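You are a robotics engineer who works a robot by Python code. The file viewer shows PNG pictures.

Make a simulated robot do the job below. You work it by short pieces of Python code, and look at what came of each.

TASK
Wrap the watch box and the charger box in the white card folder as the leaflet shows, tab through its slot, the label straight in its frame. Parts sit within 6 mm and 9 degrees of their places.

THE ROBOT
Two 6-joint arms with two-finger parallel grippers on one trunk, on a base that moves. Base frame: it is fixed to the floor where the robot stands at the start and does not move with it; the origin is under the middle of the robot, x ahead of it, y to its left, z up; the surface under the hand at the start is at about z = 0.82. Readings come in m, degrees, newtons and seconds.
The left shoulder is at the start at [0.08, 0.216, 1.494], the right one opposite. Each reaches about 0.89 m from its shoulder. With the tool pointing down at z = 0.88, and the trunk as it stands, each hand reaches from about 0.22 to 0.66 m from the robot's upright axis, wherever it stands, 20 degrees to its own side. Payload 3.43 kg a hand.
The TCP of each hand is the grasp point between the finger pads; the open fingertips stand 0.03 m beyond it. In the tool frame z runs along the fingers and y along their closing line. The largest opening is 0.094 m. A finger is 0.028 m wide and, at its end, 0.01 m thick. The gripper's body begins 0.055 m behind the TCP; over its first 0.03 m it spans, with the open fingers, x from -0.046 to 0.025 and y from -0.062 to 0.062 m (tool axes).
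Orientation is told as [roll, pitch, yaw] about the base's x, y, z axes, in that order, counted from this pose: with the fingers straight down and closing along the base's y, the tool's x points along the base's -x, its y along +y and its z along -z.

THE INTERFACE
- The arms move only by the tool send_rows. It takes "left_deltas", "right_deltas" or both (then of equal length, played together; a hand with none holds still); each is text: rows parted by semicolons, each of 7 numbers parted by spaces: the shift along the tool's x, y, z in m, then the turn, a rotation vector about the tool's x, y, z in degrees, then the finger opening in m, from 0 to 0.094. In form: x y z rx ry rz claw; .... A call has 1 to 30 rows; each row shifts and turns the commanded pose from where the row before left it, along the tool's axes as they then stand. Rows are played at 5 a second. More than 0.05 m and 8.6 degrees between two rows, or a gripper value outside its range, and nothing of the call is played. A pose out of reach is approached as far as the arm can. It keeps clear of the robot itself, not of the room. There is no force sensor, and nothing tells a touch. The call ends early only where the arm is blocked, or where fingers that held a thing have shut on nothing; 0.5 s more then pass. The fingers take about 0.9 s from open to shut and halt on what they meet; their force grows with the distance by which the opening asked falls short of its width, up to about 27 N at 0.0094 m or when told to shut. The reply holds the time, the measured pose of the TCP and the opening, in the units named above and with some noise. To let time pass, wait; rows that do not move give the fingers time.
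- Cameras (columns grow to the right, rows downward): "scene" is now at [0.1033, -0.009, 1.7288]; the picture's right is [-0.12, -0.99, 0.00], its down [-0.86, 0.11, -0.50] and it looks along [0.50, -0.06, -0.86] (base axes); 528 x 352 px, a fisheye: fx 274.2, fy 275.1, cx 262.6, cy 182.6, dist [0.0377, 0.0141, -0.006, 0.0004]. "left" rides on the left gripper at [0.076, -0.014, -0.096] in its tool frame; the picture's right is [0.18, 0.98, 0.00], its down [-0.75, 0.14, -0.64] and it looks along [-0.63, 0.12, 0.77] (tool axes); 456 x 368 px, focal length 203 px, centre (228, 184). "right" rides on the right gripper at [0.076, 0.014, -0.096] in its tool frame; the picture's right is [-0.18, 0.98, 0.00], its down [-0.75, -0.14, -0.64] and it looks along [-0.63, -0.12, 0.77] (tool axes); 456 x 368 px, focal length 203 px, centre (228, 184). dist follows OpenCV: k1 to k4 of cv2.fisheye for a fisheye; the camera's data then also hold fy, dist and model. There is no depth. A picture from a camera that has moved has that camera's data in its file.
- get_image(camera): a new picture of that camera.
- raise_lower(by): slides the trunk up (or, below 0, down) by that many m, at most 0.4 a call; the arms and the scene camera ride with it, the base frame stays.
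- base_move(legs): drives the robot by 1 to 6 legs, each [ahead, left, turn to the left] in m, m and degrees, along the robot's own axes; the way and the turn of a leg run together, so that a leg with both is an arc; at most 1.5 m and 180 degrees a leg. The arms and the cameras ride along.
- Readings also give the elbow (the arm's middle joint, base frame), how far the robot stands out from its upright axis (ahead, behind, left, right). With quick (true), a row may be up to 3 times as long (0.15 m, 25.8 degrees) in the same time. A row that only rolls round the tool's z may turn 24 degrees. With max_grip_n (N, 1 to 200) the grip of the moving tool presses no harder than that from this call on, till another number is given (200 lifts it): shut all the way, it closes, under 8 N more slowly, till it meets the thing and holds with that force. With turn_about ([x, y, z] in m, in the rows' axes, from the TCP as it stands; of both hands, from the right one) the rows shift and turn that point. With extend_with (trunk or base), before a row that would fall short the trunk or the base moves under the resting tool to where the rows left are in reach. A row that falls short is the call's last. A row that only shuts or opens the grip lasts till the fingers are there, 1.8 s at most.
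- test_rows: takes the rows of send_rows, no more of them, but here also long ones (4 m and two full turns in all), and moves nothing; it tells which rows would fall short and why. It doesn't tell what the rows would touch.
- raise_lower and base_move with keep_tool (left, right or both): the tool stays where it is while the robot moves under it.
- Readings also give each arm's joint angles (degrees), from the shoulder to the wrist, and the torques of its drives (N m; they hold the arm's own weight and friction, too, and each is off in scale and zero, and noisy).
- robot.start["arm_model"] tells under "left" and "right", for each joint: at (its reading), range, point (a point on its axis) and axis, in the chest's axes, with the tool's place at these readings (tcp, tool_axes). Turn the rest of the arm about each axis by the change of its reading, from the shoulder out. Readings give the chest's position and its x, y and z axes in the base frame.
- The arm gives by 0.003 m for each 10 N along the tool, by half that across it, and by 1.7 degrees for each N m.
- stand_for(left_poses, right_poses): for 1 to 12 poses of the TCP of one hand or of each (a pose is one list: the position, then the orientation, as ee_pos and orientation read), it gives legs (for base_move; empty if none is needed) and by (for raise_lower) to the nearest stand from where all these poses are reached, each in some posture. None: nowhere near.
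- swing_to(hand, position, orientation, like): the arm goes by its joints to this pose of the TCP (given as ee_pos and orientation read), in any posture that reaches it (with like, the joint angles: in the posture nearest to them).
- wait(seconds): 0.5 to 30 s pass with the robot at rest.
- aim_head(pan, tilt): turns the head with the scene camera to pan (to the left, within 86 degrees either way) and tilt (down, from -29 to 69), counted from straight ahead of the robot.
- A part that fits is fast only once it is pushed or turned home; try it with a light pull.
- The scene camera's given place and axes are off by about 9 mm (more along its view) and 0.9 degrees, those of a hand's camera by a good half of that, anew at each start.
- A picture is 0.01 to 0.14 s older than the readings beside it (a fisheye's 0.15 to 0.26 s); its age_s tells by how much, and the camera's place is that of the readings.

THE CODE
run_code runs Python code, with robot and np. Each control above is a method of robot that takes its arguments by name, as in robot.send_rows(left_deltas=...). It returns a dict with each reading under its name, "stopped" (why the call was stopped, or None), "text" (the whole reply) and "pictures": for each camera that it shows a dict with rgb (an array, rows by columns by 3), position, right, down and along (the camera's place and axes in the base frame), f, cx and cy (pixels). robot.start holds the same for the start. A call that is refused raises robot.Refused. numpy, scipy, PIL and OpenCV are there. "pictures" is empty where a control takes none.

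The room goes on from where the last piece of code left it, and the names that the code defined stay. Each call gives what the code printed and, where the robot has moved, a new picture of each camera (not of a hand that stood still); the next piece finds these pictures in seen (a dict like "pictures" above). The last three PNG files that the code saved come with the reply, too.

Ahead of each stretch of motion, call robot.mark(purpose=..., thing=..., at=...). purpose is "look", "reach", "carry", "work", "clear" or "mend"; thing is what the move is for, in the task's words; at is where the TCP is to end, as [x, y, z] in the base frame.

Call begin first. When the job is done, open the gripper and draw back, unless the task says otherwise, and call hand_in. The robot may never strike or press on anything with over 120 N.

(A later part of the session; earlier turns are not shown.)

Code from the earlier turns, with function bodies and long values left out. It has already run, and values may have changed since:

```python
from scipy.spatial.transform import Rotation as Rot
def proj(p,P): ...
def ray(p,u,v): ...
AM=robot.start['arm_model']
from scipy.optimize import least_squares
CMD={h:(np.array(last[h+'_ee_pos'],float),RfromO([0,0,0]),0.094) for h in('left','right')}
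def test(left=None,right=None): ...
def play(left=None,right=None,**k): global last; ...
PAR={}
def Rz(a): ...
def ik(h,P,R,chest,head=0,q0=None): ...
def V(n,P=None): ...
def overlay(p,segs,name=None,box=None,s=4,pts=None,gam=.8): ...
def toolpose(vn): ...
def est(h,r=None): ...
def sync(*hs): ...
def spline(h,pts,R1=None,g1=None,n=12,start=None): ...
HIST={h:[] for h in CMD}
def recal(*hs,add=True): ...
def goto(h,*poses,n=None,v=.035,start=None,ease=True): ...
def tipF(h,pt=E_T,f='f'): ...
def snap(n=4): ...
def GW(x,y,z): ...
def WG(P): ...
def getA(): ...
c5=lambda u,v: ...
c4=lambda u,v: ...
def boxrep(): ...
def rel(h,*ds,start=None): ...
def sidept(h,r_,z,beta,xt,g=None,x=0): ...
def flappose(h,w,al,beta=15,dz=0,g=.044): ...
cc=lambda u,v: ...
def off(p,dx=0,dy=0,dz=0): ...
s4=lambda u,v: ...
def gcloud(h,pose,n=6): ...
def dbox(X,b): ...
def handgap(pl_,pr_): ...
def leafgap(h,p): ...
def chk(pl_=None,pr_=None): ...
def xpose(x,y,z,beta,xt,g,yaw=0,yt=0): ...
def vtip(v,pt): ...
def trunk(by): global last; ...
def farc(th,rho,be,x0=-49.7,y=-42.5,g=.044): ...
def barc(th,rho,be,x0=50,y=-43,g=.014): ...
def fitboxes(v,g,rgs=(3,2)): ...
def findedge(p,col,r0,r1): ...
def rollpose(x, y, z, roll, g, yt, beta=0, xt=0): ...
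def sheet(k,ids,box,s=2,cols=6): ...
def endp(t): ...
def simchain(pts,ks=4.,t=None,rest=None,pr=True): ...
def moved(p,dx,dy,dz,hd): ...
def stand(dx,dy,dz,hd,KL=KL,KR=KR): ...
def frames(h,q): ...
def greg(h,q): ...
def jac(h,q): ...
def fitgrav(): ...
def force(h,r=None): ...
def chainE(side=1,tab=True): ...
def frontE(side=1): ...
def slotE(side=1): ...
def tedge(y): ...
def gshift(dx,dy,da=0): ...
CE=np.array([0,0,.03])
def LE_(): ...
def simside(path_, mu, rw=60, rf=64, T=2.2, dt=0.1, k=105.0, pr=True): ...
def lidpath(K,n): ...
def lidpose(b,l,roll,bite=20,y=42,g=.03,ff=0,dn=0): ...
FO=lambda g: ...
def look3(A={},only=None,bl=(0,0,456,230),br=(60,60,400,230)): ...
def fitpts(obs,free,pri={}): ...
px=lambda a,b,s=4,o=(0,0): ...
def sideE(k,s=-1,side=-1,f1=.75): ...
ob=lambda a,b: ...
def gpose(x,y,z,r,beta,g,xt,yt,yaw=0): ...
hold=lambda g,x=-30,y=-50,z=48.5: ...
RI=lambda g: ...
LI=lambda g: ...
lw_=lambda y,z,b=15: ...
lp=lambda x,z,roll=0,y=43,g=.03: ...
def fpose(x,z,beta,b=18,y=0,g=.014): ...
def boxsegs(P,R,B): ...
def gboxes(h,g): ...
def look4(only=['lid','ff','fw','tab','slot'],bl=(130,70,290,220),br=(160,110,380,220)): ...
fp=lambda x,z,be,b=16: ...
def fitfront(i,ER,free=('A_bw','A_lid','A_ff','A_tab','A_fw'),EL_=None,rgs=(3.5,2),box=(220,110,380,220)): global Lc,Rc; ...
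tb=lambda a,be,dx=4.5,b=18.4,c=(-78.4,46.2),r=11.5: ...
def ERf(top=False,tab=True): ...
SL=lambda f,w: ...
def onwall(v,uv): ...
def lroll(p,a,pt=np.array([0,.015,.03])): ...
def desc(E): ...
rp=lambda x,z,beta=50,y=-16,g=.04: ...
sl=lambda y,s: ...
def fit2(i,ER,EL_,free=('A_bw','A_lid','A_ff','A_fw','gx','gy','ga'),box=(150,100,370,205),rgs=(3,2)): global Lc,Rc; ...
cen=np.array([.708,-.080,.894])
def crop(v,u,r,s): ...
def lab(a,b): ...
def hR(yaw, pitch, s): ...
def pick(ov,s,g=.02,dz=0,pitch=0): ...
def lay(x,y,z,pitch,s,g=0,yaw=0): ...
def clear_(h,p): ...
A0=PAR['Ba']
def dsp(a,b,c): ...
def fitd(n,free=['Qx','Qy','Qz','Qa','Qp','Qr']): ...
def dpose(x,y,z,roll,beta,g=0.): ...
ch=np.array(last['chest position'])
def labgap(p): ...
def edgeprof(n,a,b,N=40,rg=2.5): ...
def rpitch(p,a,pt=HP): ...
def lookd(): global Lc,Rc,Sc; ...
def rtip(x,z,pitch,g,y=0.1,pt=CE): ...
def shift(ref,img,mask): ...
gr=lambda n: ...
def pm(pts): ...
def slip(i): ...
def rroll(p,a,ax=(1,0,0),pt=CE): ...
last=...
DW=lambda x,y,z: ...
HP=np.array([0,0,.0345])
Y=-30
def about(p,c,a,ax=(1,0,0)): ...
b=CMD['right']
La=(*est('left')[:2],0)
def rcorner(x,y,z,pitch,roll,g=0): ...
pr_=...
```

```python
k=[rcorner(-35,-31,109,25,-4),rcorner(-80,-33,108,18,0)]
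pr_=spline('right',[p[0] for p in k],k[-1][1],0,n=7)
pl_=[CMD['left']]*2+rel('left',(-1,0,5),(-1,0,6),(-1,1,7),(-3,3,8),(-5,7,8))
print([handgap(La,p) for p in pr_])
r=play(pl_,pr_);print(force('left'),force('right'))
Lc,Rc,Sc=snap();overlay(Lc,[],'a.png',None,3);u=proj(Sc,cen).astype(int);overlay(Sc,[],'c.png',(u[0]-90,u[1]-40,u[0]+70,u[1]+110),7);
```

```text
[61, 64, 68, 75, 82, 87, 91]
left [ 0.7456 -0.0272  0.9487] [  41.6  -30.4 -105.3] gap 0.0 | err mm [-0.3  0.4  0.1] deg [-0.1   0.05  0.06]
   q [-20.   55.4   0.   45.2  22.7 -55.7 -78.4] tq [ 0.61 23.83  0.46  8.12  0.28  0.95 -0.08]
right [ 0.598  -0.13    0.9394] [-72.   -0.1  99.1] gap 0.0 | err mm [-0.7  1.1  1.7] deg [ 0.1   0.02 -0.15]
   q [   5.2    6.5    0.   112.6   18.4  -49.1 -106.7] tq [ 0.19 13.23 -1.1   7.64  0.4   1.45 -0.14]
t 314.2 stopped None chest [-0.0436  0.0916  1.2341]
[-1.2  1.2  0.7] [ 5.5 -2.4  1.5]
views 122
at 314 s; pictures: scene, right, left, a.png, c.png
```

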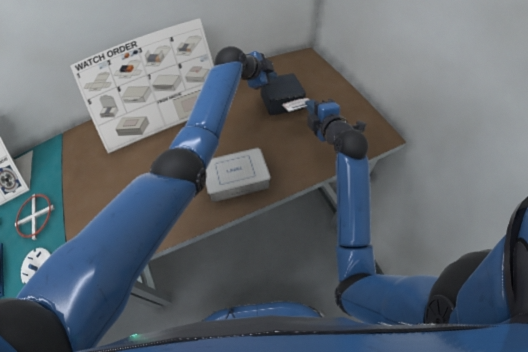

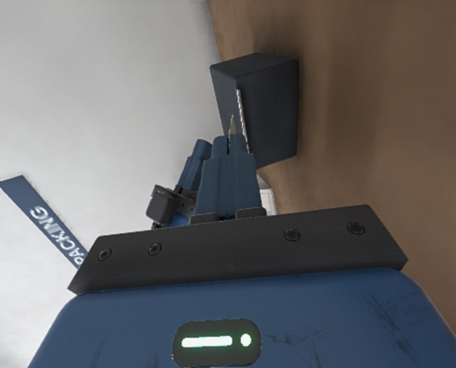

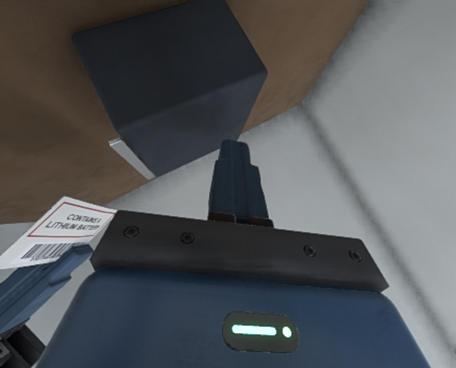

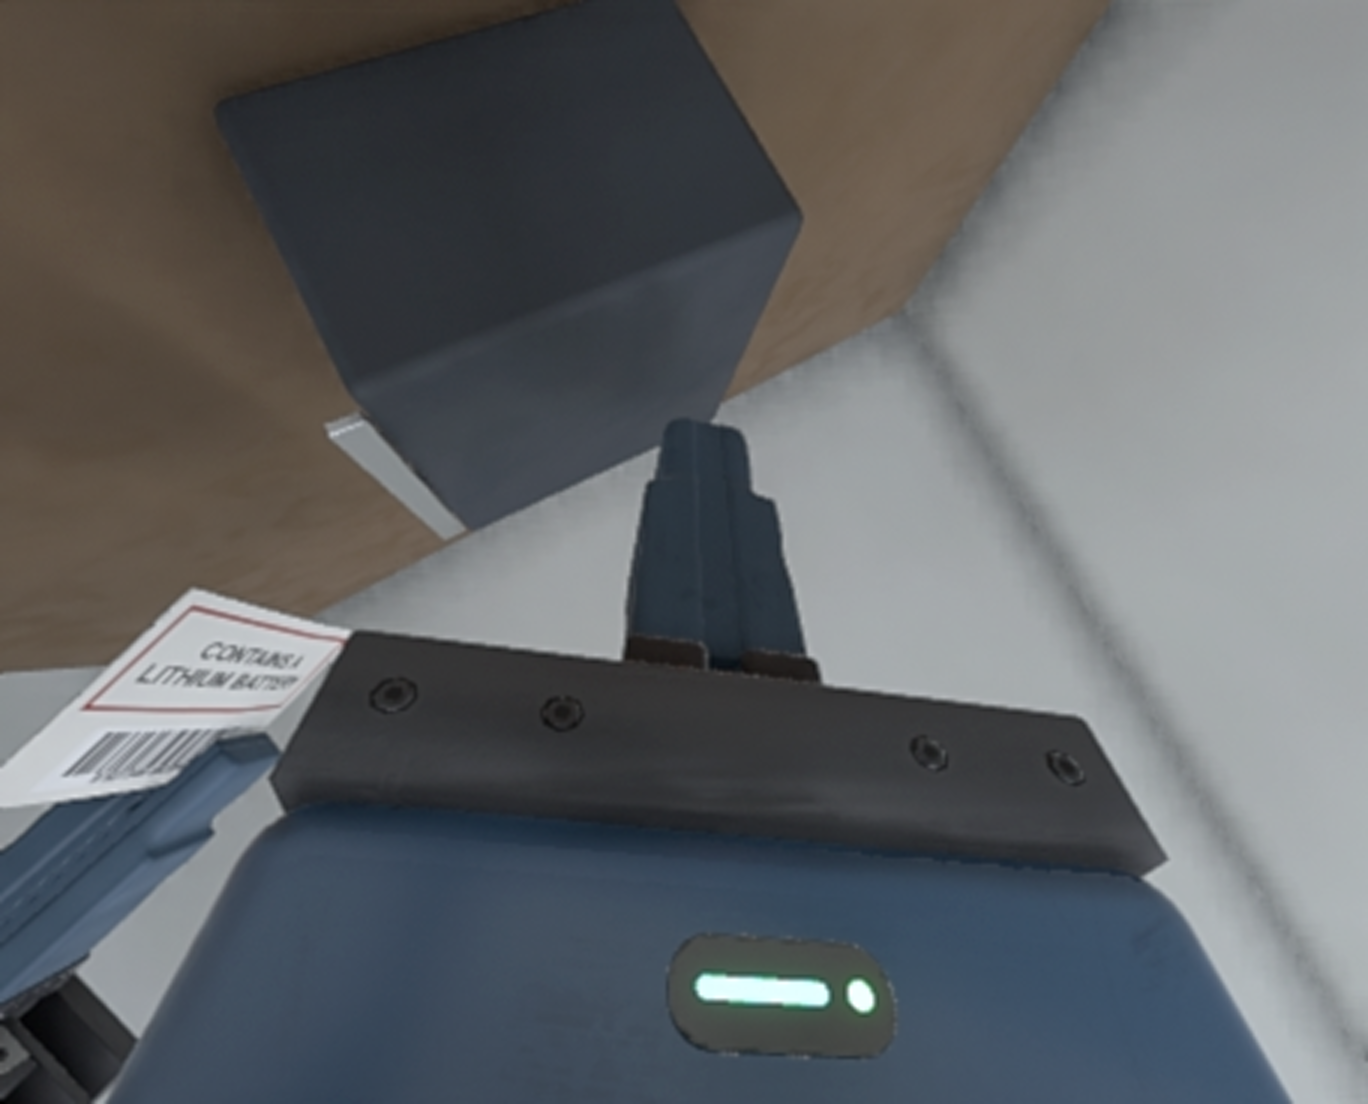

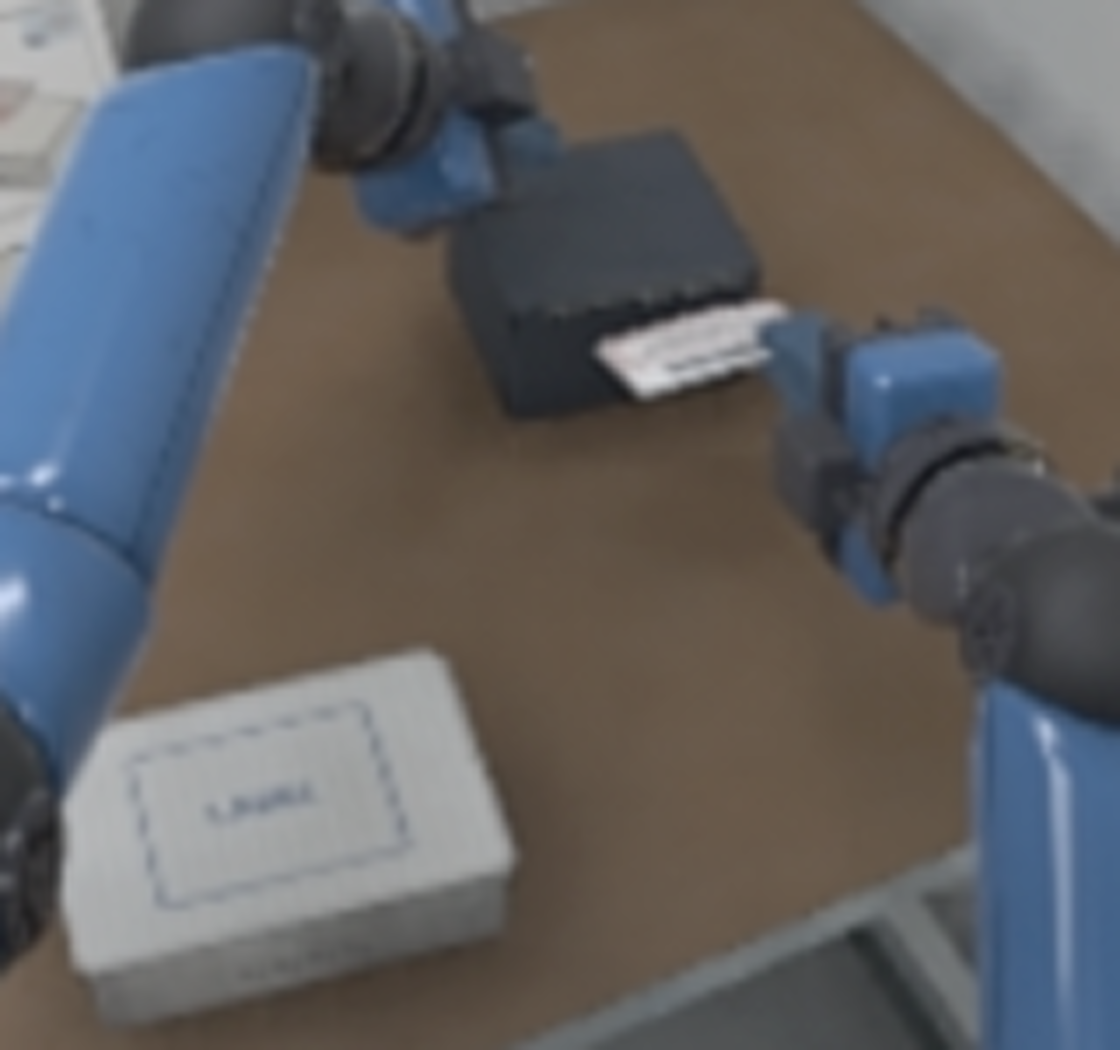

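```python
Lc,Rc,Sc=snap()
overlay(Lc,[],'a.png',s=2);overlay(Rc,[],'b.png',s=2);overlay(Sc,[],'c.png',s=2)
print(last['text'])
```

```text
views 123
time: 314.2
left_ee_pos: [0.7456, -0.0272, 0.9487]
left_orientation: [41.6, -30.4, -105.3]
left_finger_gap: 0.0
left_joint angles: [-20.0, 55.4, 0.0, 45.2, 22.7, -55.7, -78.4]
left_joint torques: [0.61, 23.83, 0.46, 8.12, 0.28, 0.95, -0.08]
left_elbow: [0.3374, 0.1973, 1.0586]
right_ee_pos: [0.598, -0.13, 0.9394]
right_orientation: [-72.0, -0.1, 99.1]
right_finger_gap: 0.0
right_joint angles: [5.2, 6.5, 0.0, 112.6, 18.4, -49.1, -106.7]
right_joint torques: [0.19, 13.23, -1.1, 7.64, 0.4, 1.45, -0.14]
right_elbow: [0.1145, -0.1311, 0.8776]
left joints allow a turn about the tool's z of: [90.0, -250.0]
right joints allow a turn about the tool's z of: [280.0, -60.0]
trunk travel left (down, up): [-0.566, 0.274]
robot x, y, heading: [-0.0459, 0.0886, -0.4]
stands out: [0.818, 0.395, 0.372, 0.373]
chest position: [-0.0436, 0.0916, 1.2341]
chest axes: [[1.0, -0.0046, -0.0001], [0.0046, 1.0, 0.0], [0.0001, 0.0, 1.0]]
head pan, tilt: [-7.0, 59.8]
at 314 s; pictures: a.png, b.png, c.png
```

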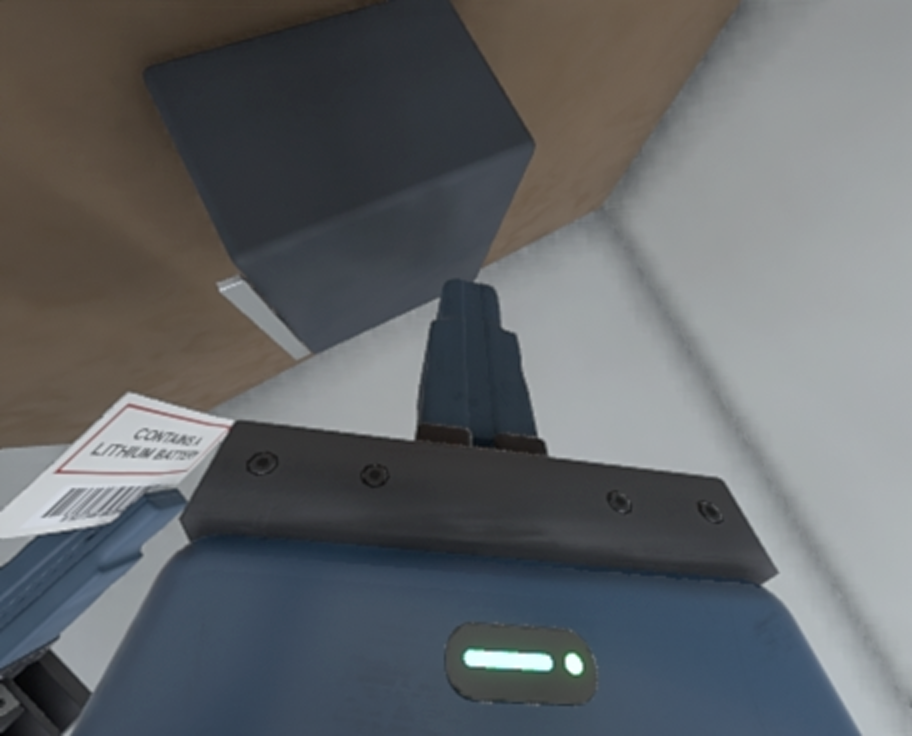

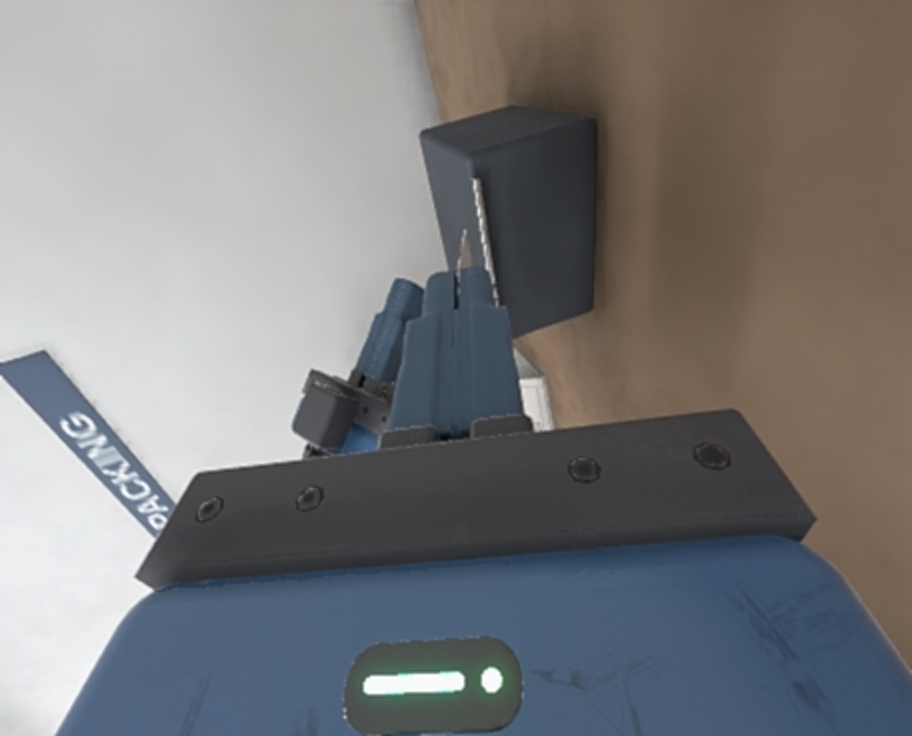

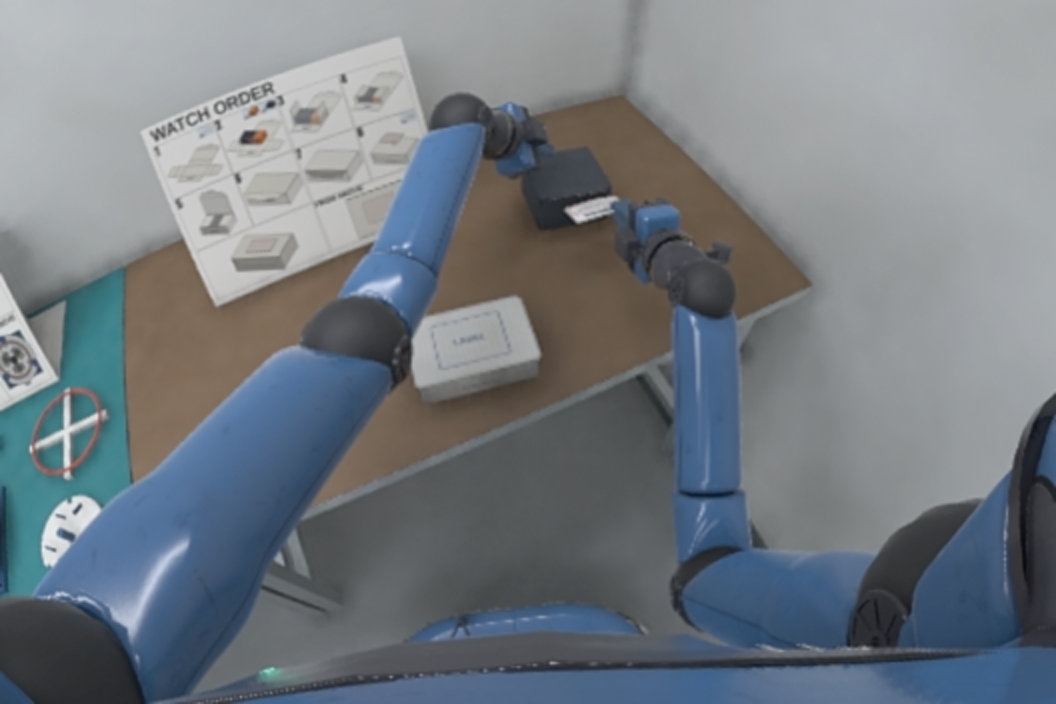

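```python
print(ch, AM['left']['range'], AM['right']['range'])
for dz in (0,.04,.08,.12,.16,.2):
    c=ch+[0,0,dz]
    print(dz,'R lay',ik('right',*lay(-14,-30,62,18,-1)[:2],c,-.4),'R hov',ik('right',*lay(-14,-30,80,18,-1)[:2],c,-.4)[1], 'R mid',ik('right',*lay(-45,-110,85,18,-1)[:2],c,-.4)[1])
    print('   L',[ (r,ik('left',*rollpose(18,13,50,r,0,0)[:2],c,-.4)) for r in (0,10,25)])
print(WG(CMD['left'][0]),WG(CMD['right'][0]+CMD['right'][1]@CE))
overlay(V('L87'),[],'a.png',s=2)
print(WG(toolpose('L87')[0]))
```

```text
[-0.0413  0.09    1.2349] [[-107.0, 107.0], [-66.0, 124.0], [0.0, 0.0], [2.0, 147.0], [-164.0, 164.0], [-115.0, 115.0], [-172.0, 172.0]] [[-107.0, 107.0], [-66.0, 124.0], [0.0, 0.0], [2.0, 147.0], [-164.0, 164.0], [-115.0, 115.0], [-172.0, 172.0]]
0 R lay (array([-39.1, -14.3,   0. , 125.5, -39. , -48.9, -51.9]), 0.0) R hov 0.0 R mid 0.0
   L [(0, (array([ -22.8,   22.8,    0. ,  104.6,    0. , -115. ,  -58. ]), 44.63)), (10, (array([ -25.7,   20.8,    0. ,  109.3,   -7. , -115. ,  -59.2]), 23.68)), (25, (array([ -30.3,   16.8,    0. ,  115.1,  -16.8, -111.3,  -59.5]), 0.0))]
0.04 R lay (array([-39.1, -15.5,   0. , 119.2, -43.7, -43.3, -45. ]), 0.0) R hov 0.0 R mid 0.0
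   L [(0, (array([ -22.8,   22.9,    0. ,   98.9,    0. , -115. ,  -58. ]), 24.88)), (10, (array([ -25.6,   20.6,    0. ,  104. ,   -6.4, -115. ,  -58.5]), 4.52)), (25, (array([ -30.3,   13.4,    0. ,  111.7,  -16.1, -104.7,  -57.4]), 0.0))]
0.08 R lay (array([-39.1, -15.9,   0. , 112.3, -49.9, -38.3, -36.9]), 0.0) R hov 0.0 R mid 0.0
   L [(0, (array([ -22.8,   23.4,    0. ,   92.7,    0. , -115. ,  -58. ]), 3.96)), (10, (array([ -25.6,   18.6,    0. ,   99.8,   -6. , -110. ,  -57.7]), 0.0)), (25, (array([-30.3,  10.7,   0. , 107.5, -15.7, -98.1, -55.5]), 0.0))]
0.12 R lay (array([-39.1, -15.5,   0. , 104.8, -57.7, -34.1, -27.2]), 0.0) R hov 0.0 R mid 0.0
   L [(0, (array([ -22.8,   22.1,    0. ,   87.7,    0. , -109.7,  -58. ]), 0.0)), (10, (array([ -25.6,   16.6,    0. ,   95.2,   -5.8, -103.5,  -57. ]), 0.0)), (25, (array([-30.3,   8.7,   0. , 102.5, -15.6, -91.5, -53.6]), 0.0))]
0.16 R lay (array([-39.1, -14.3,   0. ,  96.5, -67.7, -30.8, -15.5]), 0.0) R hov 0.0 R mid 0.0
   L [(0, (array([ -22.8,   20.9,    0. ,   82.1,    0. , -103. ,  -58. ]), 0.0)), (10, (array([-25.6,  15.3,   0. ,  89.7,  -5.7, -96.7, -56.3]), 0.0)), (25, (array([-30.3,   7.5,   0. ,  96.8, -15.7, -84.7, -51.8]), 0.0))]
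0.2 R lay (array([-39.1, -12.3,   0. ,  87.3, -79.8, -28.8,  -1.5]), 0.0) R hov 0.0 R mid 0.0
   L [(0, (array([-22.8,  20.6,   0. ,  75.4,   0. , -96. , -58. ]), 0.0)), (10, (array([-25.6,  14.8,   0. ,  83.3,  -5.7, -89.8, -55.7]), 0.0)), (25, (array([-30.3,   7.1,   0. ,  90.2, -15.9, -77.9, -49.8]), 0.0))]
[ 256.2789 -168.3386  128.1613] [ 123.5463 -248.      108.    ]
[ 59.3374  -0.71   109.6253]
at 314 s; pictures: a.png
```

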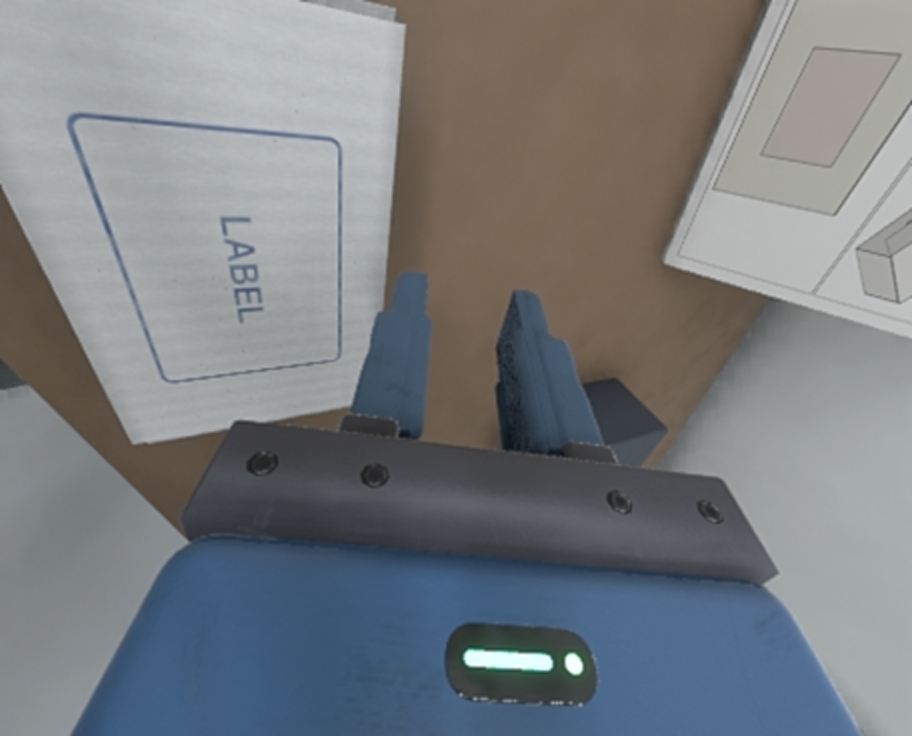

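```python
for dz in (.06,.1,.12):
    print(dz,ik('left',*CMD['left'][:2],ch+[0,0,dz],-.4),ik('right',*CMD['right'][:2],ch+[0,0,dz],-.4))
LW=rollpose(52,0,72,24,.012,-16)
RH=lay(-16,-32,92,18,-1)
print(WG(LW[0]),handgap(LW,RH),handgap(LW,lay(-14,-30,62,18,-1)))
for r in (0,10,25):
    print(r,[handgap(rollpose(9,y,49,r,g,0),lay(-14,-30,61,18,-1)) for y,g in((13,0),(13,.012),(0,0),(0,.012))])
pl=spline('left',[GW(160,-75,130),LW[0]],LW[1],LW[2],n=13)
pr=spline('right',[GW(45,-140,106)-RH[1]@CE,RH[0]],RH[1],0,n=16)
chk(pl,pr);print([clear_('left',p) for p in pl]);print([clear_('right',p) for p in pr]);test(pl,pr)
print([ik('left',p[0],p[1],ch,-.4) for p in pl[::3]])
```

```text
0.06 (array([-20.1,  54.8,   0. ,  35.4,  26. , -46.2, -83.7]), 0.0) (array([   5.2,    3.3,    0. ,  105.1,   22.7,  -39.3, -112.6]), 0.0)
0.1 (array([-20.1,  62.3,   0. ,  12.5,  35.6, -32.9, -96.1]), 0.27) (array([   5.2,    2.4,    0. ,   98.9,   26.7,  -32.8, -117.6]), 0.0)
0.12 (array([-20.3,  60.6,   0. ,  12.5,  36.8, -30.3, -97.4]), 7.08) (array([   5.2,    2.3,    0. ,   95.5,   29.5,  -29.7, -120.8]), 0.0)
[ 54.4146   0.     105.9142] 27 52
0 [16, 15, 7, 4]
10 [14, 14, 3, 1]
25 [-13, -13, -15, -15]
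hand gap [96, 95, 94, 92, 91, 88, 83, 75, 64, 53, 41, 30, 22, 20, 23, 27]
leaflet [106, 118, 131, 141, 140, 144, 155, 169, 181, 192, 200, 208, 214, 214, 214, 214]
lowest [[93, 94, 95, 96, 96, 95, 92, 89, 85, 81, 77, 74, 72, 72, 72, 72], [82, 82, 83, 83, 83, 82, 82, 80, 79, 77, 74, 72, 70, 69, 67, 66]]
[(151, 93), (145, 94), (137, 95), (126, 96), (115, 96), (104, 95), (96, 92), (82, 89), (62, 85), (45, 81), (33, 77), (26, 74), (23, 72)]
[(132, 82), (126, 82), (118, 83), (109, 83), (97, 83), (81, 82), (64, 82), (47, 80), (34, 79), (34, 77), (39, 74), (40, 72), (38, 70), (36, 69), (35, 67), (33, 66)]
every row is in reach
[(array([-20.4,  52.7,   0. ,  51.6,  18.8, -60.3, -74.7]), 0.0), (array([-21.2,  45.7,   0. ,  69. ,   9.5, -75.2, -67.4]), 0.0), (array([-22.3,  36.2,   0. ,  89.7,   0.8, -92.7, -63.6]), 0.0), (array([ -24.7,   28.8,    0. ,  102.9,   -7.7, -105.3,  -62.3]), 0.0), (array([ -27.4,   25.9,    0. ,  106.8,  -15.2, -112.3,  -61.8]), 0.0)]
at 314 s; pictures: scene
```

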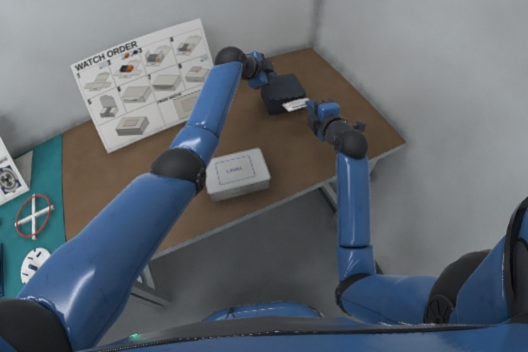

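```python
def labcloud(pr):
    X=np.array([[x,0,z] for x in np.linspace(-.070,.010,9) for z in np.linspace(.016,.072,7)]);return pr[0]+X@pr[1].T
def labgap(pl_,pr_):
    b=(labcloud(pr_)-pl_[0])@pl_[1];return round(1000*min(dbox(b,x) for x in gboxes('left',pl_[2])))
LW=rollpose(62,5,72,22,0,-10)
RH=lay(-16,-32,88,18,-1)
pl=spline('left',[GW(160,-72,128),LW[0]],LW[1],LW[2],n=13)
pr=spline('right',[GW(42,-140,104)-RH[1]@CE,RH[0]],RH[1],0,n=16)
pl2=pl+[pl[-1]]*3
lg=[labgap(a,b) for a,b in zip(pl2,pr)];hg=[handgap(a,b) for a,b in zip(pl2,pr)];ikk=[ik('left',p[0],p[1],ch,-.4) for p in pl[-3:]]
print(lg,hg,ikk)
if min(lg)>12 and min(hg)>20 and max(abs(k[0][5]) for k in ikk)<114:
    robot.mark(purpose='carry',thing='label',at=[float(v) for v in RH[0]])
    play(pl,pr)
    print(tipF('right',CE,'g'),tipF('left',CE,'g'))
```

```text
[58, 60, 61, 61, 61, 59, 50, 42, 33, 27, 23, 21, 19, 23, 27, 31] [96, 95, 95, 94, 93, 91, 87, 80, 71, 60, 49, 39, 31, 29, 31, 35] [(array([ -24.5,   28.2,    0. ,  103.5,   -9. , -108.8,  -62.6]), 0.0), (array([ -25.2,   27.4,    0. ,  104.6,  -11.3, -111.2,  -62.4]), 0.0), (array([ -26. ,   26.9,    0. ,  105.2,  -13.6, -113.2,  -62.3]), 0.0)]
left [0.5277 0.1136 0.9237] [ 22.1   0.  -81.1] gap 0.0 | err mm [ 2.2 -0.2 -0.3] deg [ 0.02 -0.1   0.13]
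   q [ -26.    27.4    0.   104.2  -13.6 -112.7  -62.2] tq [ 0.34 16.53  0.29  6.35 -0.23  0.53 -0.06]
right [0.4275 0.0607 0.9182] [-72.   -0.1  99. ] gap 0.0 | err mm [-0.3 -0.6  0.5] deg [0.1  0.02 0.23]
   q [-38.1 -13.4   0.  129.6 -35.5 -52.2 -56.7] tq [ 0.94  6.15 -0.62  7.73 -0.43  1.13 -0.06]
t 317.8 stopped None chest [-0.0437  0.0916  1.2341]
(array([-16.7, -32.4,  88.2]), array([-16., -32.,  88.])) (array([73. ,  4.6, 75.4]), array([71.3,  5. , 75.7]))
at 318 s; pictures: scene, right, left
```

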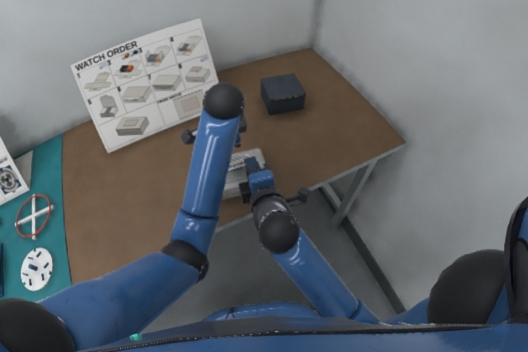

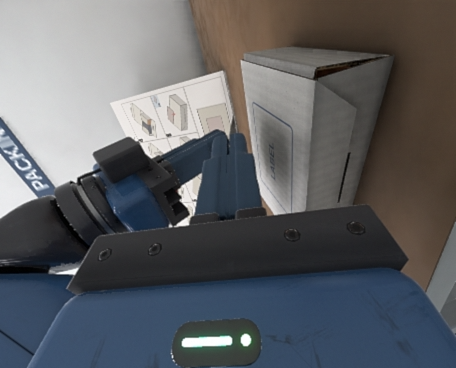

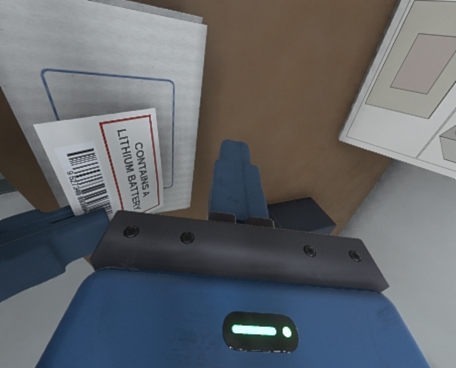

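```python
Lc,Rc,Sc=snap()
overlay(Lc,[],'a.png',box=(0,0,240,260),s=4);overlay(Rc,[],'b.png',box=(180,30,420,240),s=4);overlay(Sc,[],'c.png',box=(200,130,300,210),s=9)
```

```text
views 124
at 318 s; pictures: a.png, b.png, c.png
```

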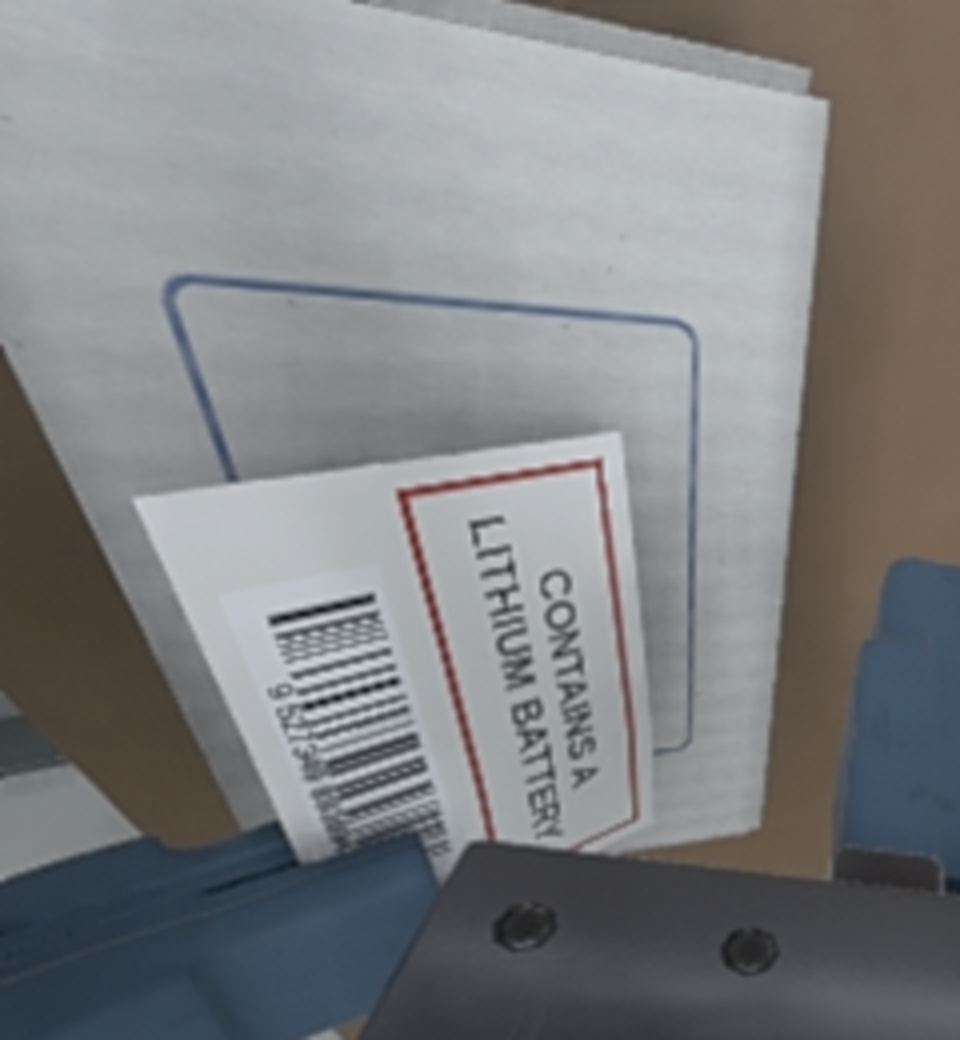

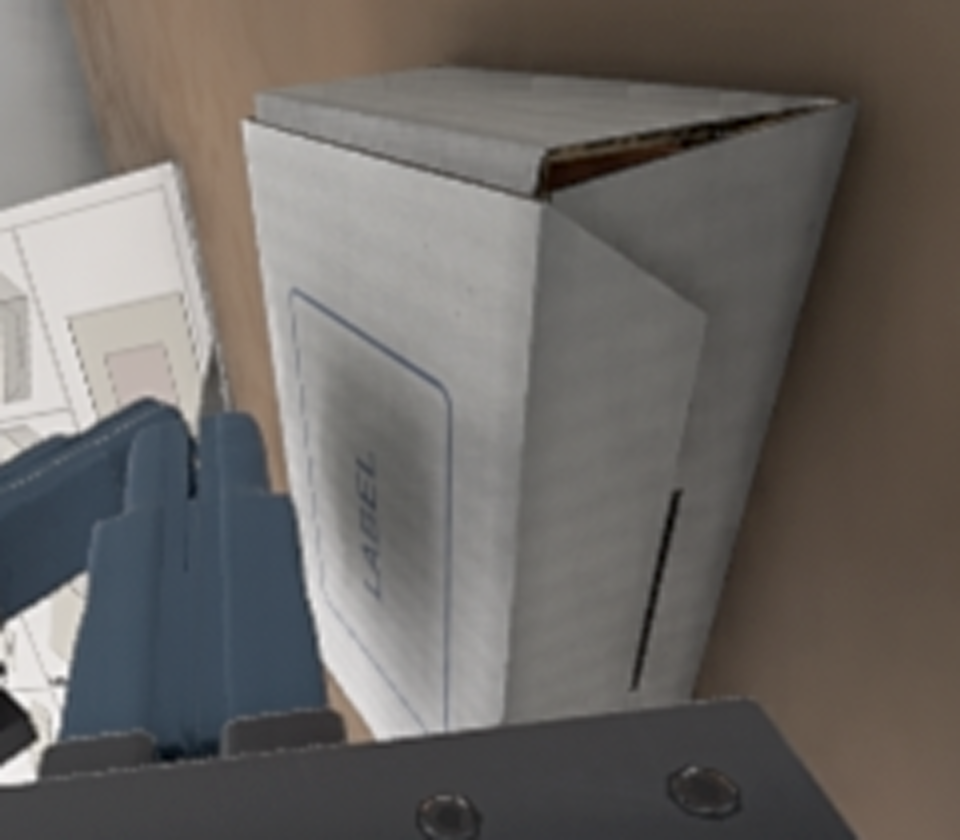

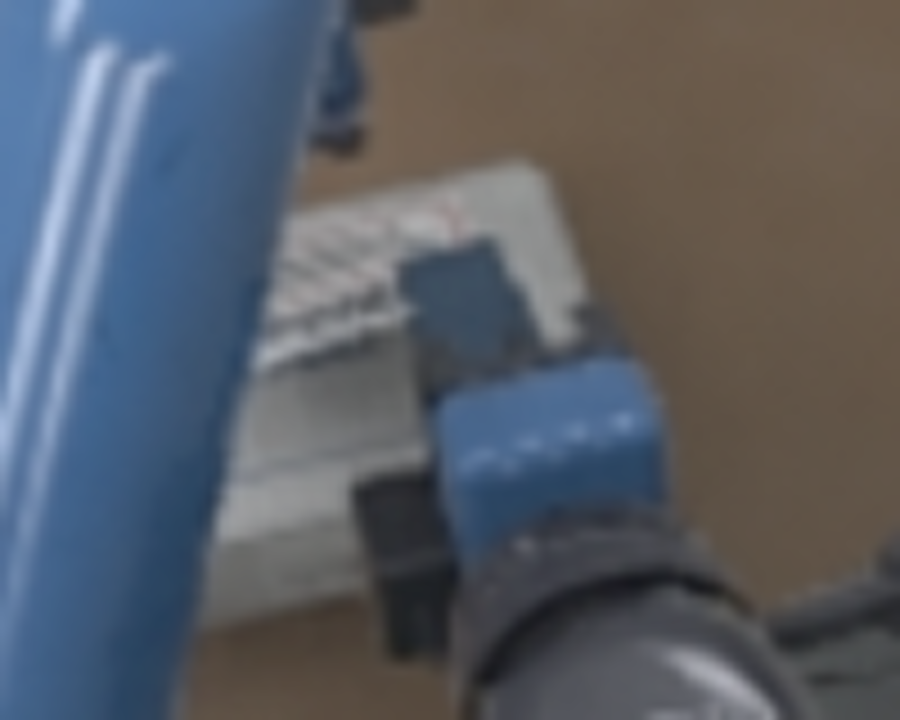

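```python
def onz(p,uv,z):
    d=ray(p,*uv);o=np.array(p['position']);Z=GW(0,0,z)[2];return WG(o+d*(Z-o[2])/d[2])
print('frame L',[onz(Lc,px(*u),48.5).round(1).tolist() for u in [(250,284),(620,316),(694,400),(690,700),(185,345),(228,465),(665,752)]])
print('lid L',[onz(Lc,px(*u),48.5).round(1).tolist() for u in [(829,101),(760,827),(400,12),(100,545)]])
print('frame R',[onz(Rc,px(*u,o=(180,30)),48.5).round(1).tolist() for u in [(320,304),(420,370),(450,440),(446,700),(297,350),(320,560),(380,668)]])
def labfit(obs,lines,x0,pri):
    def pt(x,a,b): return GW(*(x[:3]+Rot.from_euler('xyz',x[3:6],degrees=True).as_matrix()@[a*27.85,b*40,0]))
    def F(x):
        r=[proj(v,pt(x,a,b))-np.array(uv) for v,a,b,uv in obs]
        for v,A,B,uv in lines:
            a,b=proj(v,pt(x,*A)),proj(v,pt(x,*B));t=(b-a)/np.linalg.norm(b-a);r.append([(np.array(uv)-a)@[-t[1],t[0]]])
        r.append(pri(x));return np.concatenate(r)
    o=least_squares(F,np.array(x0,float));print('label',o.x.round(1),'res',o.fun.round(1));print('corners',[WG(pt(o.x,a,b)).round(1).tolist() for a,b in((1,1),(1,-1),(-1,-1),(-1,1))]);return o.x
tipR=tipF('right',CE,'g')[0]
obs=[(Lc,-1,1,px(133,499)),(Lc,1,1,px(621,432)),(Lc,1,-1,px(654,826)),(Rc,1,-1,px(215,338,o=(180,30)))]
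lines=[(Lc,(-1,1),(-1,-1),px(298,858))]
nrm=lambda x:Rot.from_euler('xyz',x[3:6],degrees=True).as_matrix()[:,2]
xl=labfit(obs,lines,[0,0,82,0,20,0],lambda x:[nrm(x)@(tipR-x[:3])/1.])
xl2=labfit(obs[:3],lines,[0,0,82,0,20,0],lambda x:[0])
print(tipR)
```

```text
frame L [[-25.5, 45.6, 48.5], [21.4, 46.0, 48.5], [33.1, 33.8, 48.5], [33.5, -32.0, 48.5], [-34.9, 37.1, 48.5], [-34.8, 20.2, 48.5], [28.0, -46.7, 48.5]]
lid L [[51.7, 78.2, 48.5], [52.6, -77.4, 48.5], [-2.6, 77.6, 48.5], [-53.6, 7.3, 48.5]]
frame R [[18.0, -45.2, 48.5], [-24.0, -45.7, 48.5], [-34.0, -36.6, 48.5], [-34.3, 28.6, 48.5], [34.7, -29.2, 48.5], [34.6, 34.8, 48.5], [-1.6, 47.5, 48.5]]
label [-5.4 -4.7 81.4 -3.2 23.5  0.7] res [-0.   0.   0.1 -0.1 -0.6 -0.8 -1.  -0.6 -0.   0. ]
corners [[18.7, 35.6, 68.3], [21.5, -44.3, 72.4], [-29.6, -44.9, 94.6], [-32.3, 35.0, 90.5]]
label [-5.3 -4.7 81.8 -4.  23.3  0.6] res [ 0. -0. -0.  0.  0. -0. -0.  0.]
corners [[18.7, 35.4, 68.2], [21.8, -44.3, 73.3], [-29.3, -44.9, 95.4], [-32.4, 34.9, 90.2]]
[-16.7 -32.4  88.2]
at 318 s; pictures: none, as the robot has not moved
```

```python
robot.mark(purpose='reach',thing='label',at=[float(v) for v in CMD['left'][0]])
last=robot.raise_lower(by=.12,keep_tool='both')
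print(last['text'])
ch=np.array(last['chest position'])
print(tipF('right',CE,'g'),tipF('left',CE,'g'))
```

```text
time: 320.1
left_ee_pos: [0.527, 0.1138, 0.9242]
left_orientation: [22.1, 0.0, -81.1]
left_finger_gap: 0.0
left_joint angles: [-26.0, 19.3, 0.0, 93.4, -12.6, -94.2, -57.8]
left_joint torques: [0.38, 14.97, 0.48, 7.62, -0.34, 0.43, -0.09]
left_elbow: [0.175, 0.2349, 1.0227]
right_ee_pos: [0.4286, 0.0612, 0.917]
right_orientation: [-72.0, -0.1, 99.1]
right_finger_gap: 0.0
right_joint angles: [-38.1, -16.2, 0.0, 110.0, -51.6, -35.6, -34.6]
right_joint torques: [0.76, 5.43, -0.83, 8.05, -0.47, 0.74, -0.11]
right_elbow: [-0.0171, -0.1682, 0.9969]
trunk travel left (down, up): [-0.686, 0.154]
robot x, y, heading: [-0.0459, 0.0886, -0.4]
stands out: [0.599, 0.395, 0.372, 0.373]
chest position: [-0.0437, 0.0906, 1.3547]
chest axes: [[1.0, -0.0046, -0.0002], [0.0046, 1.0, 0.0], [0.0002, 0.0, 1.0]]
head pan, tilt: [-7.0, 59.8]
(array([-15.5, -32.4,  87.4]), array([-16., -32.,  88.])) (array([73. ,  4. , 75.5]), array([71.3,  5. , 75.7]))
at 320 s; pictures: scene
```

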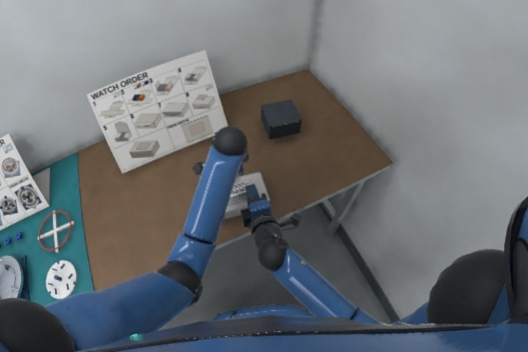

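```python
sync('left','right');HIST['left']=[];HIST['right']=[]
def lay2(x,y,z,pitch=18,g=0,yaw=0,roll=0):
    R=hR(PAR['ga']+np.radians(yaw),pitch,-1)@Rot.from_euler('z',roll,degrees=True).as_matrix();return (GW(x,y,z)-R@CE,R,g)
R1=lay2(-10.8,-28.2,70,18,0,-.4,3.3)
print('tool -x in g',Rz(PAR['ga']).T@-R1[1][:,0])
L1=rollpose(46,12,68,0,0,0)
pl=goto('left',L1,n=6);pr=goto('right',R1,n=6)
lg=[labgap(a,b) for a,b in zip(pl,pr)];hg=[handgap(a,b) for a,b in zip(pl,pr)];print(lg,hg,[clear_('right',p) for p in pr[-1:]],[leafgap('left',a) for a in pl[-1:]])
if min(lg)>6 and min(hg)>20 and (Rz(PAR['ga']).T@-R1[1][:,0])[2]>0:
    robot.mark(purpose='carry',thing='label',at=[float(v) for v in R1[0]])
    play(pl,pr);recal('left','right')
    print(tipF('right',CE,'g'),tipF('left',CE,'g'))
    Lc,Rc,Sc=snap()
    overlay(Lc,[],'a.png',box=(30,0,290,240),s=4);overlay(Rc,[],'b.png',box=(180,30,420,240),s=4)
```

```text
tool -x in g [0.0248 0.9982 0.0547]
[31, 28, 22, 16, 12, 10] [39, 43, 48, 47, 45, 43] [(11, 43)] [224]
left [0.5113 0.118  0.9194] [ -0.1   0.5 -81.3] gap 0.0 | err mm [ 0.8 -0.6  1. ] deg [ 0.48  0.17 -0.07]
   q [ -21.3   27.4    0.    82.8   -0.2 -110.4  -59.8] tq [-0.01 16.44  0.31  7.31 -0.12  0.14 -0.04]
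right [0.4325 0.066  0.9012] [-71.9  -3.   96.9] gap 0.0 | err mm [ 0.2 -0.1  1.5] deg [-0.15  0.05 -0.45]
   q [-39.2 -14.6   0.  105.9 -56.  -36.1 -26.1] tq [ 0.3   5.43 -0.99  7.94 -0.48  0.77 -0.16]
t 321.9 stopped None chest [-0.0437  0.0906  1.3547]
left recal [ 0.4 -0.5  1.5] [ 0.3   0.12 -0.08] act-cmd mm [[-0.0, -0.0, -0.0]]
right recal [0.3 0.6 1.8] [-0.15  0.09 -0.41] act-cmd mm [[-0.0, -0.0, -0.0]]
(array([-10.5, -27.9,  71.7]), array([-10.5, -27.9,  71.7])) (array([46.3, 11.6, 69.5]), array([46.3, 11.6, 69.5]))
views 125
at 322 s; pictures: scene, right, left, a.png, b.png
```

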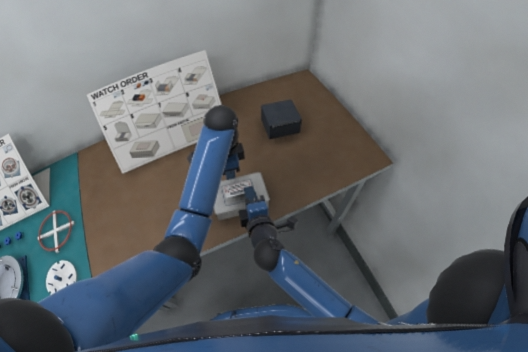

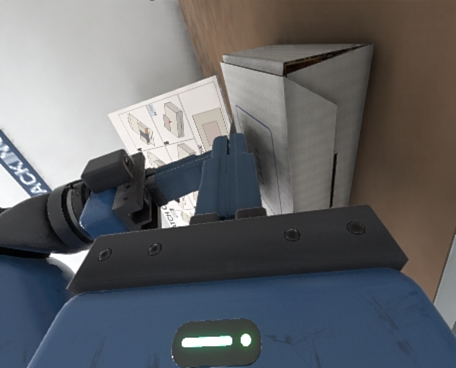

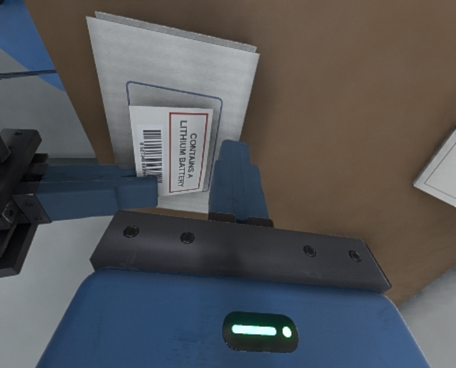

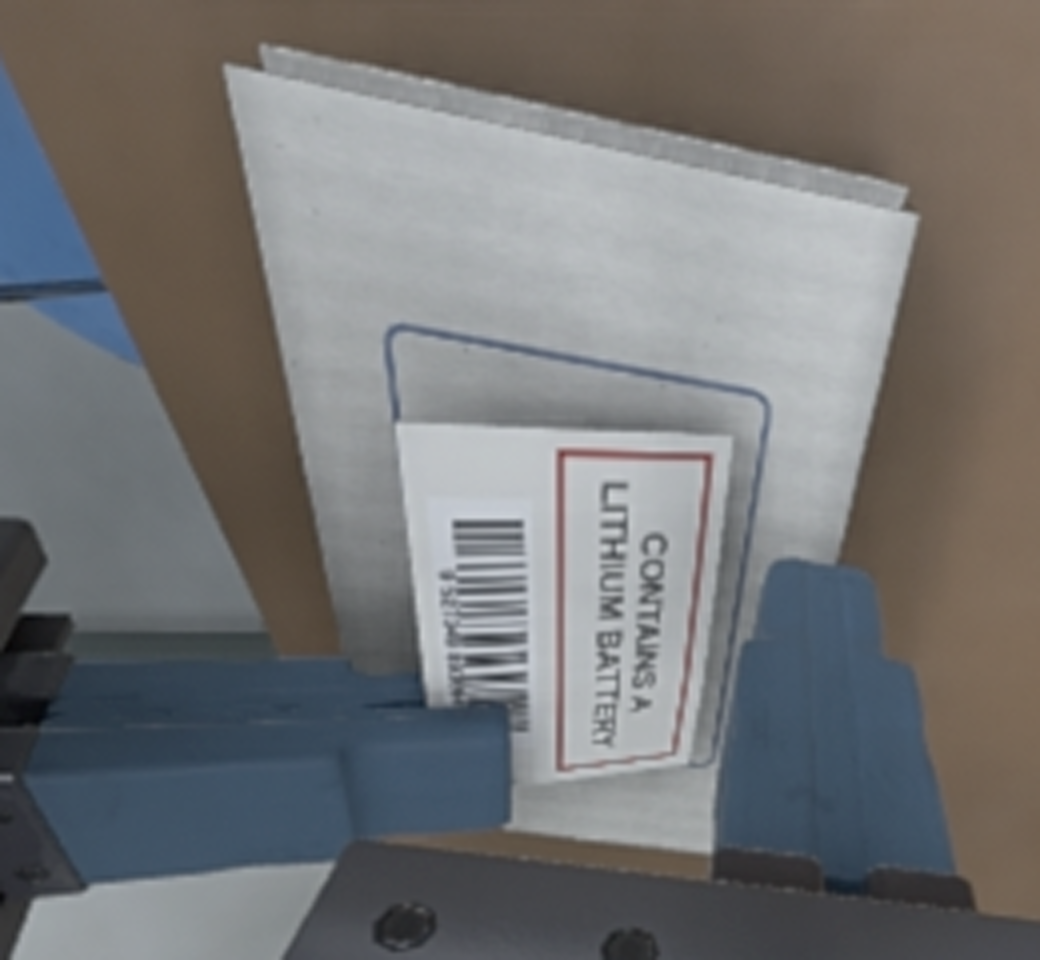

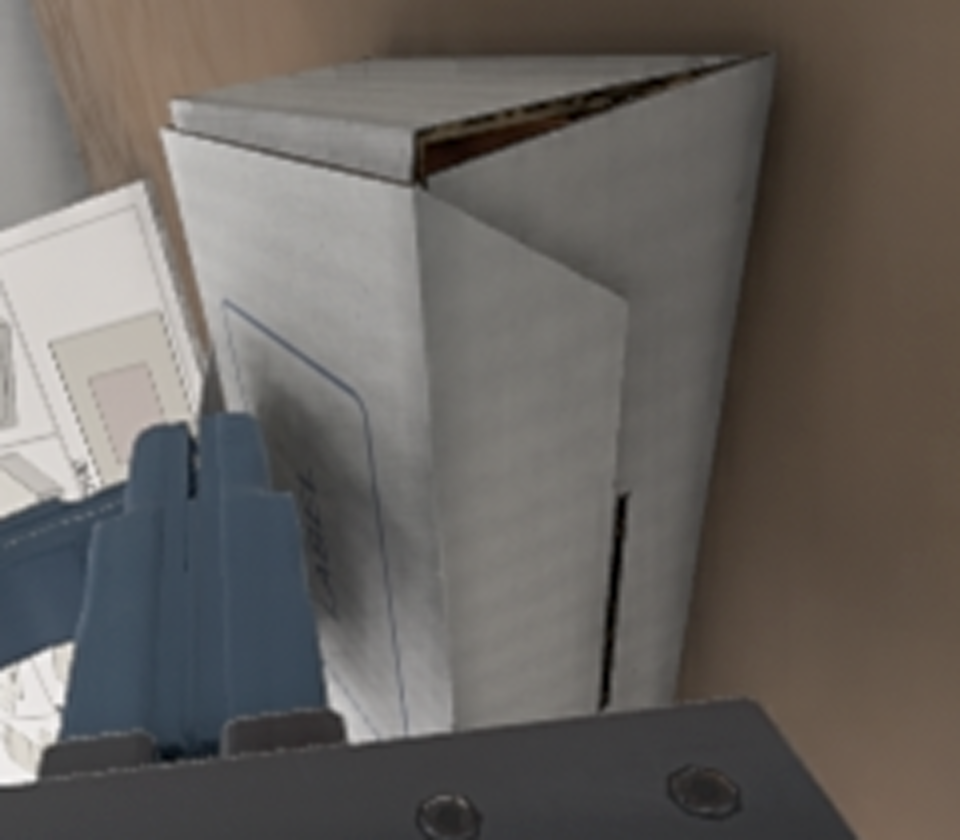

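```python
o=(30,0)
print('frame L',[onz(Lc,px(*u,o=o),48.5).round(1).tolist() for u in [(450,335),(720,388),(762,450),(722,700),(391,370),(397,412),(696,766)]])
print('lid L',[onz(Lc,px(*u,o=o),48.5).round(1).tolist() for u in [(222,63),(919,215),(600,840)]])
tipR=tipF('right',CE,'g')[0]
obs=[(Lc,-1,1,px(395,421,o=o)),(Lc,1,1,px(734,437,o=o)),(Lc,1,-1,px(689,764,o=o)),(Rc,1,-1,px(215,338,o=(180,30)))]
lines=[(Lc,(-1,1),(-1,-1),px(426,703,o=o)),(Lc,(1,-1),(-1,-1),px(530,786,o=o))]
xl=labfit(obs,lines,[0,0,65,0,20,0],lambda x:[nrm(x)@(tipR-x[:3])/1.])
xl2=labfit(obs[:3],lines,[0,0,65,0,20,0],lambda x:[0])
print(tipR,force('left'),force('right'))
```

```text
frame L [[-25.0, 44.6, 48.5], [22.9, 44.5, 48.5], [32.3, 34.7, 48.5], [32.6, -26.3, 48.5], [-35.9, 36.6, 48.5], [-35.7, 29.1, 48.5], [28.8, -48.5, 48.5]]
lid L [[-55.0, 76.4, 48.5], [51.2, 77.2, 48.5], [5.7, -80.6, 48.5]]
label [ 1.  -0.6 67.2  0.2 23.6 -0.3] res [-0.2  0.2  0.3 -0.5 -0.6 -0.7 -1.  -1.   0.2 -0.7 -0.3]
corners [[26.8, 39.3, 56.2], [26.3, -40.7, 55.9], [-24.8, -40.5, 78.2], [-24.3, 39.5, 78.4]]
label [ 1.  -1.  66.9 -0.7 22.6 -0.3] res [-0.1  0.1  0.1 -0.2 -0.3  0.2  0.3 -0.1  0. ]
corners [[26.7, 38.8, 55.7], [26.7, -41.1, 56.7], [-24.7, -40.9, 78.1], [-24.7, 39.1, 77.2]]
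[-10.5 -27.9  71.7] [ 0.2 -0.2  0.6] [-1.   3.2 -3.6]
at 322 s; pictures: none, as the robot has not moved
```

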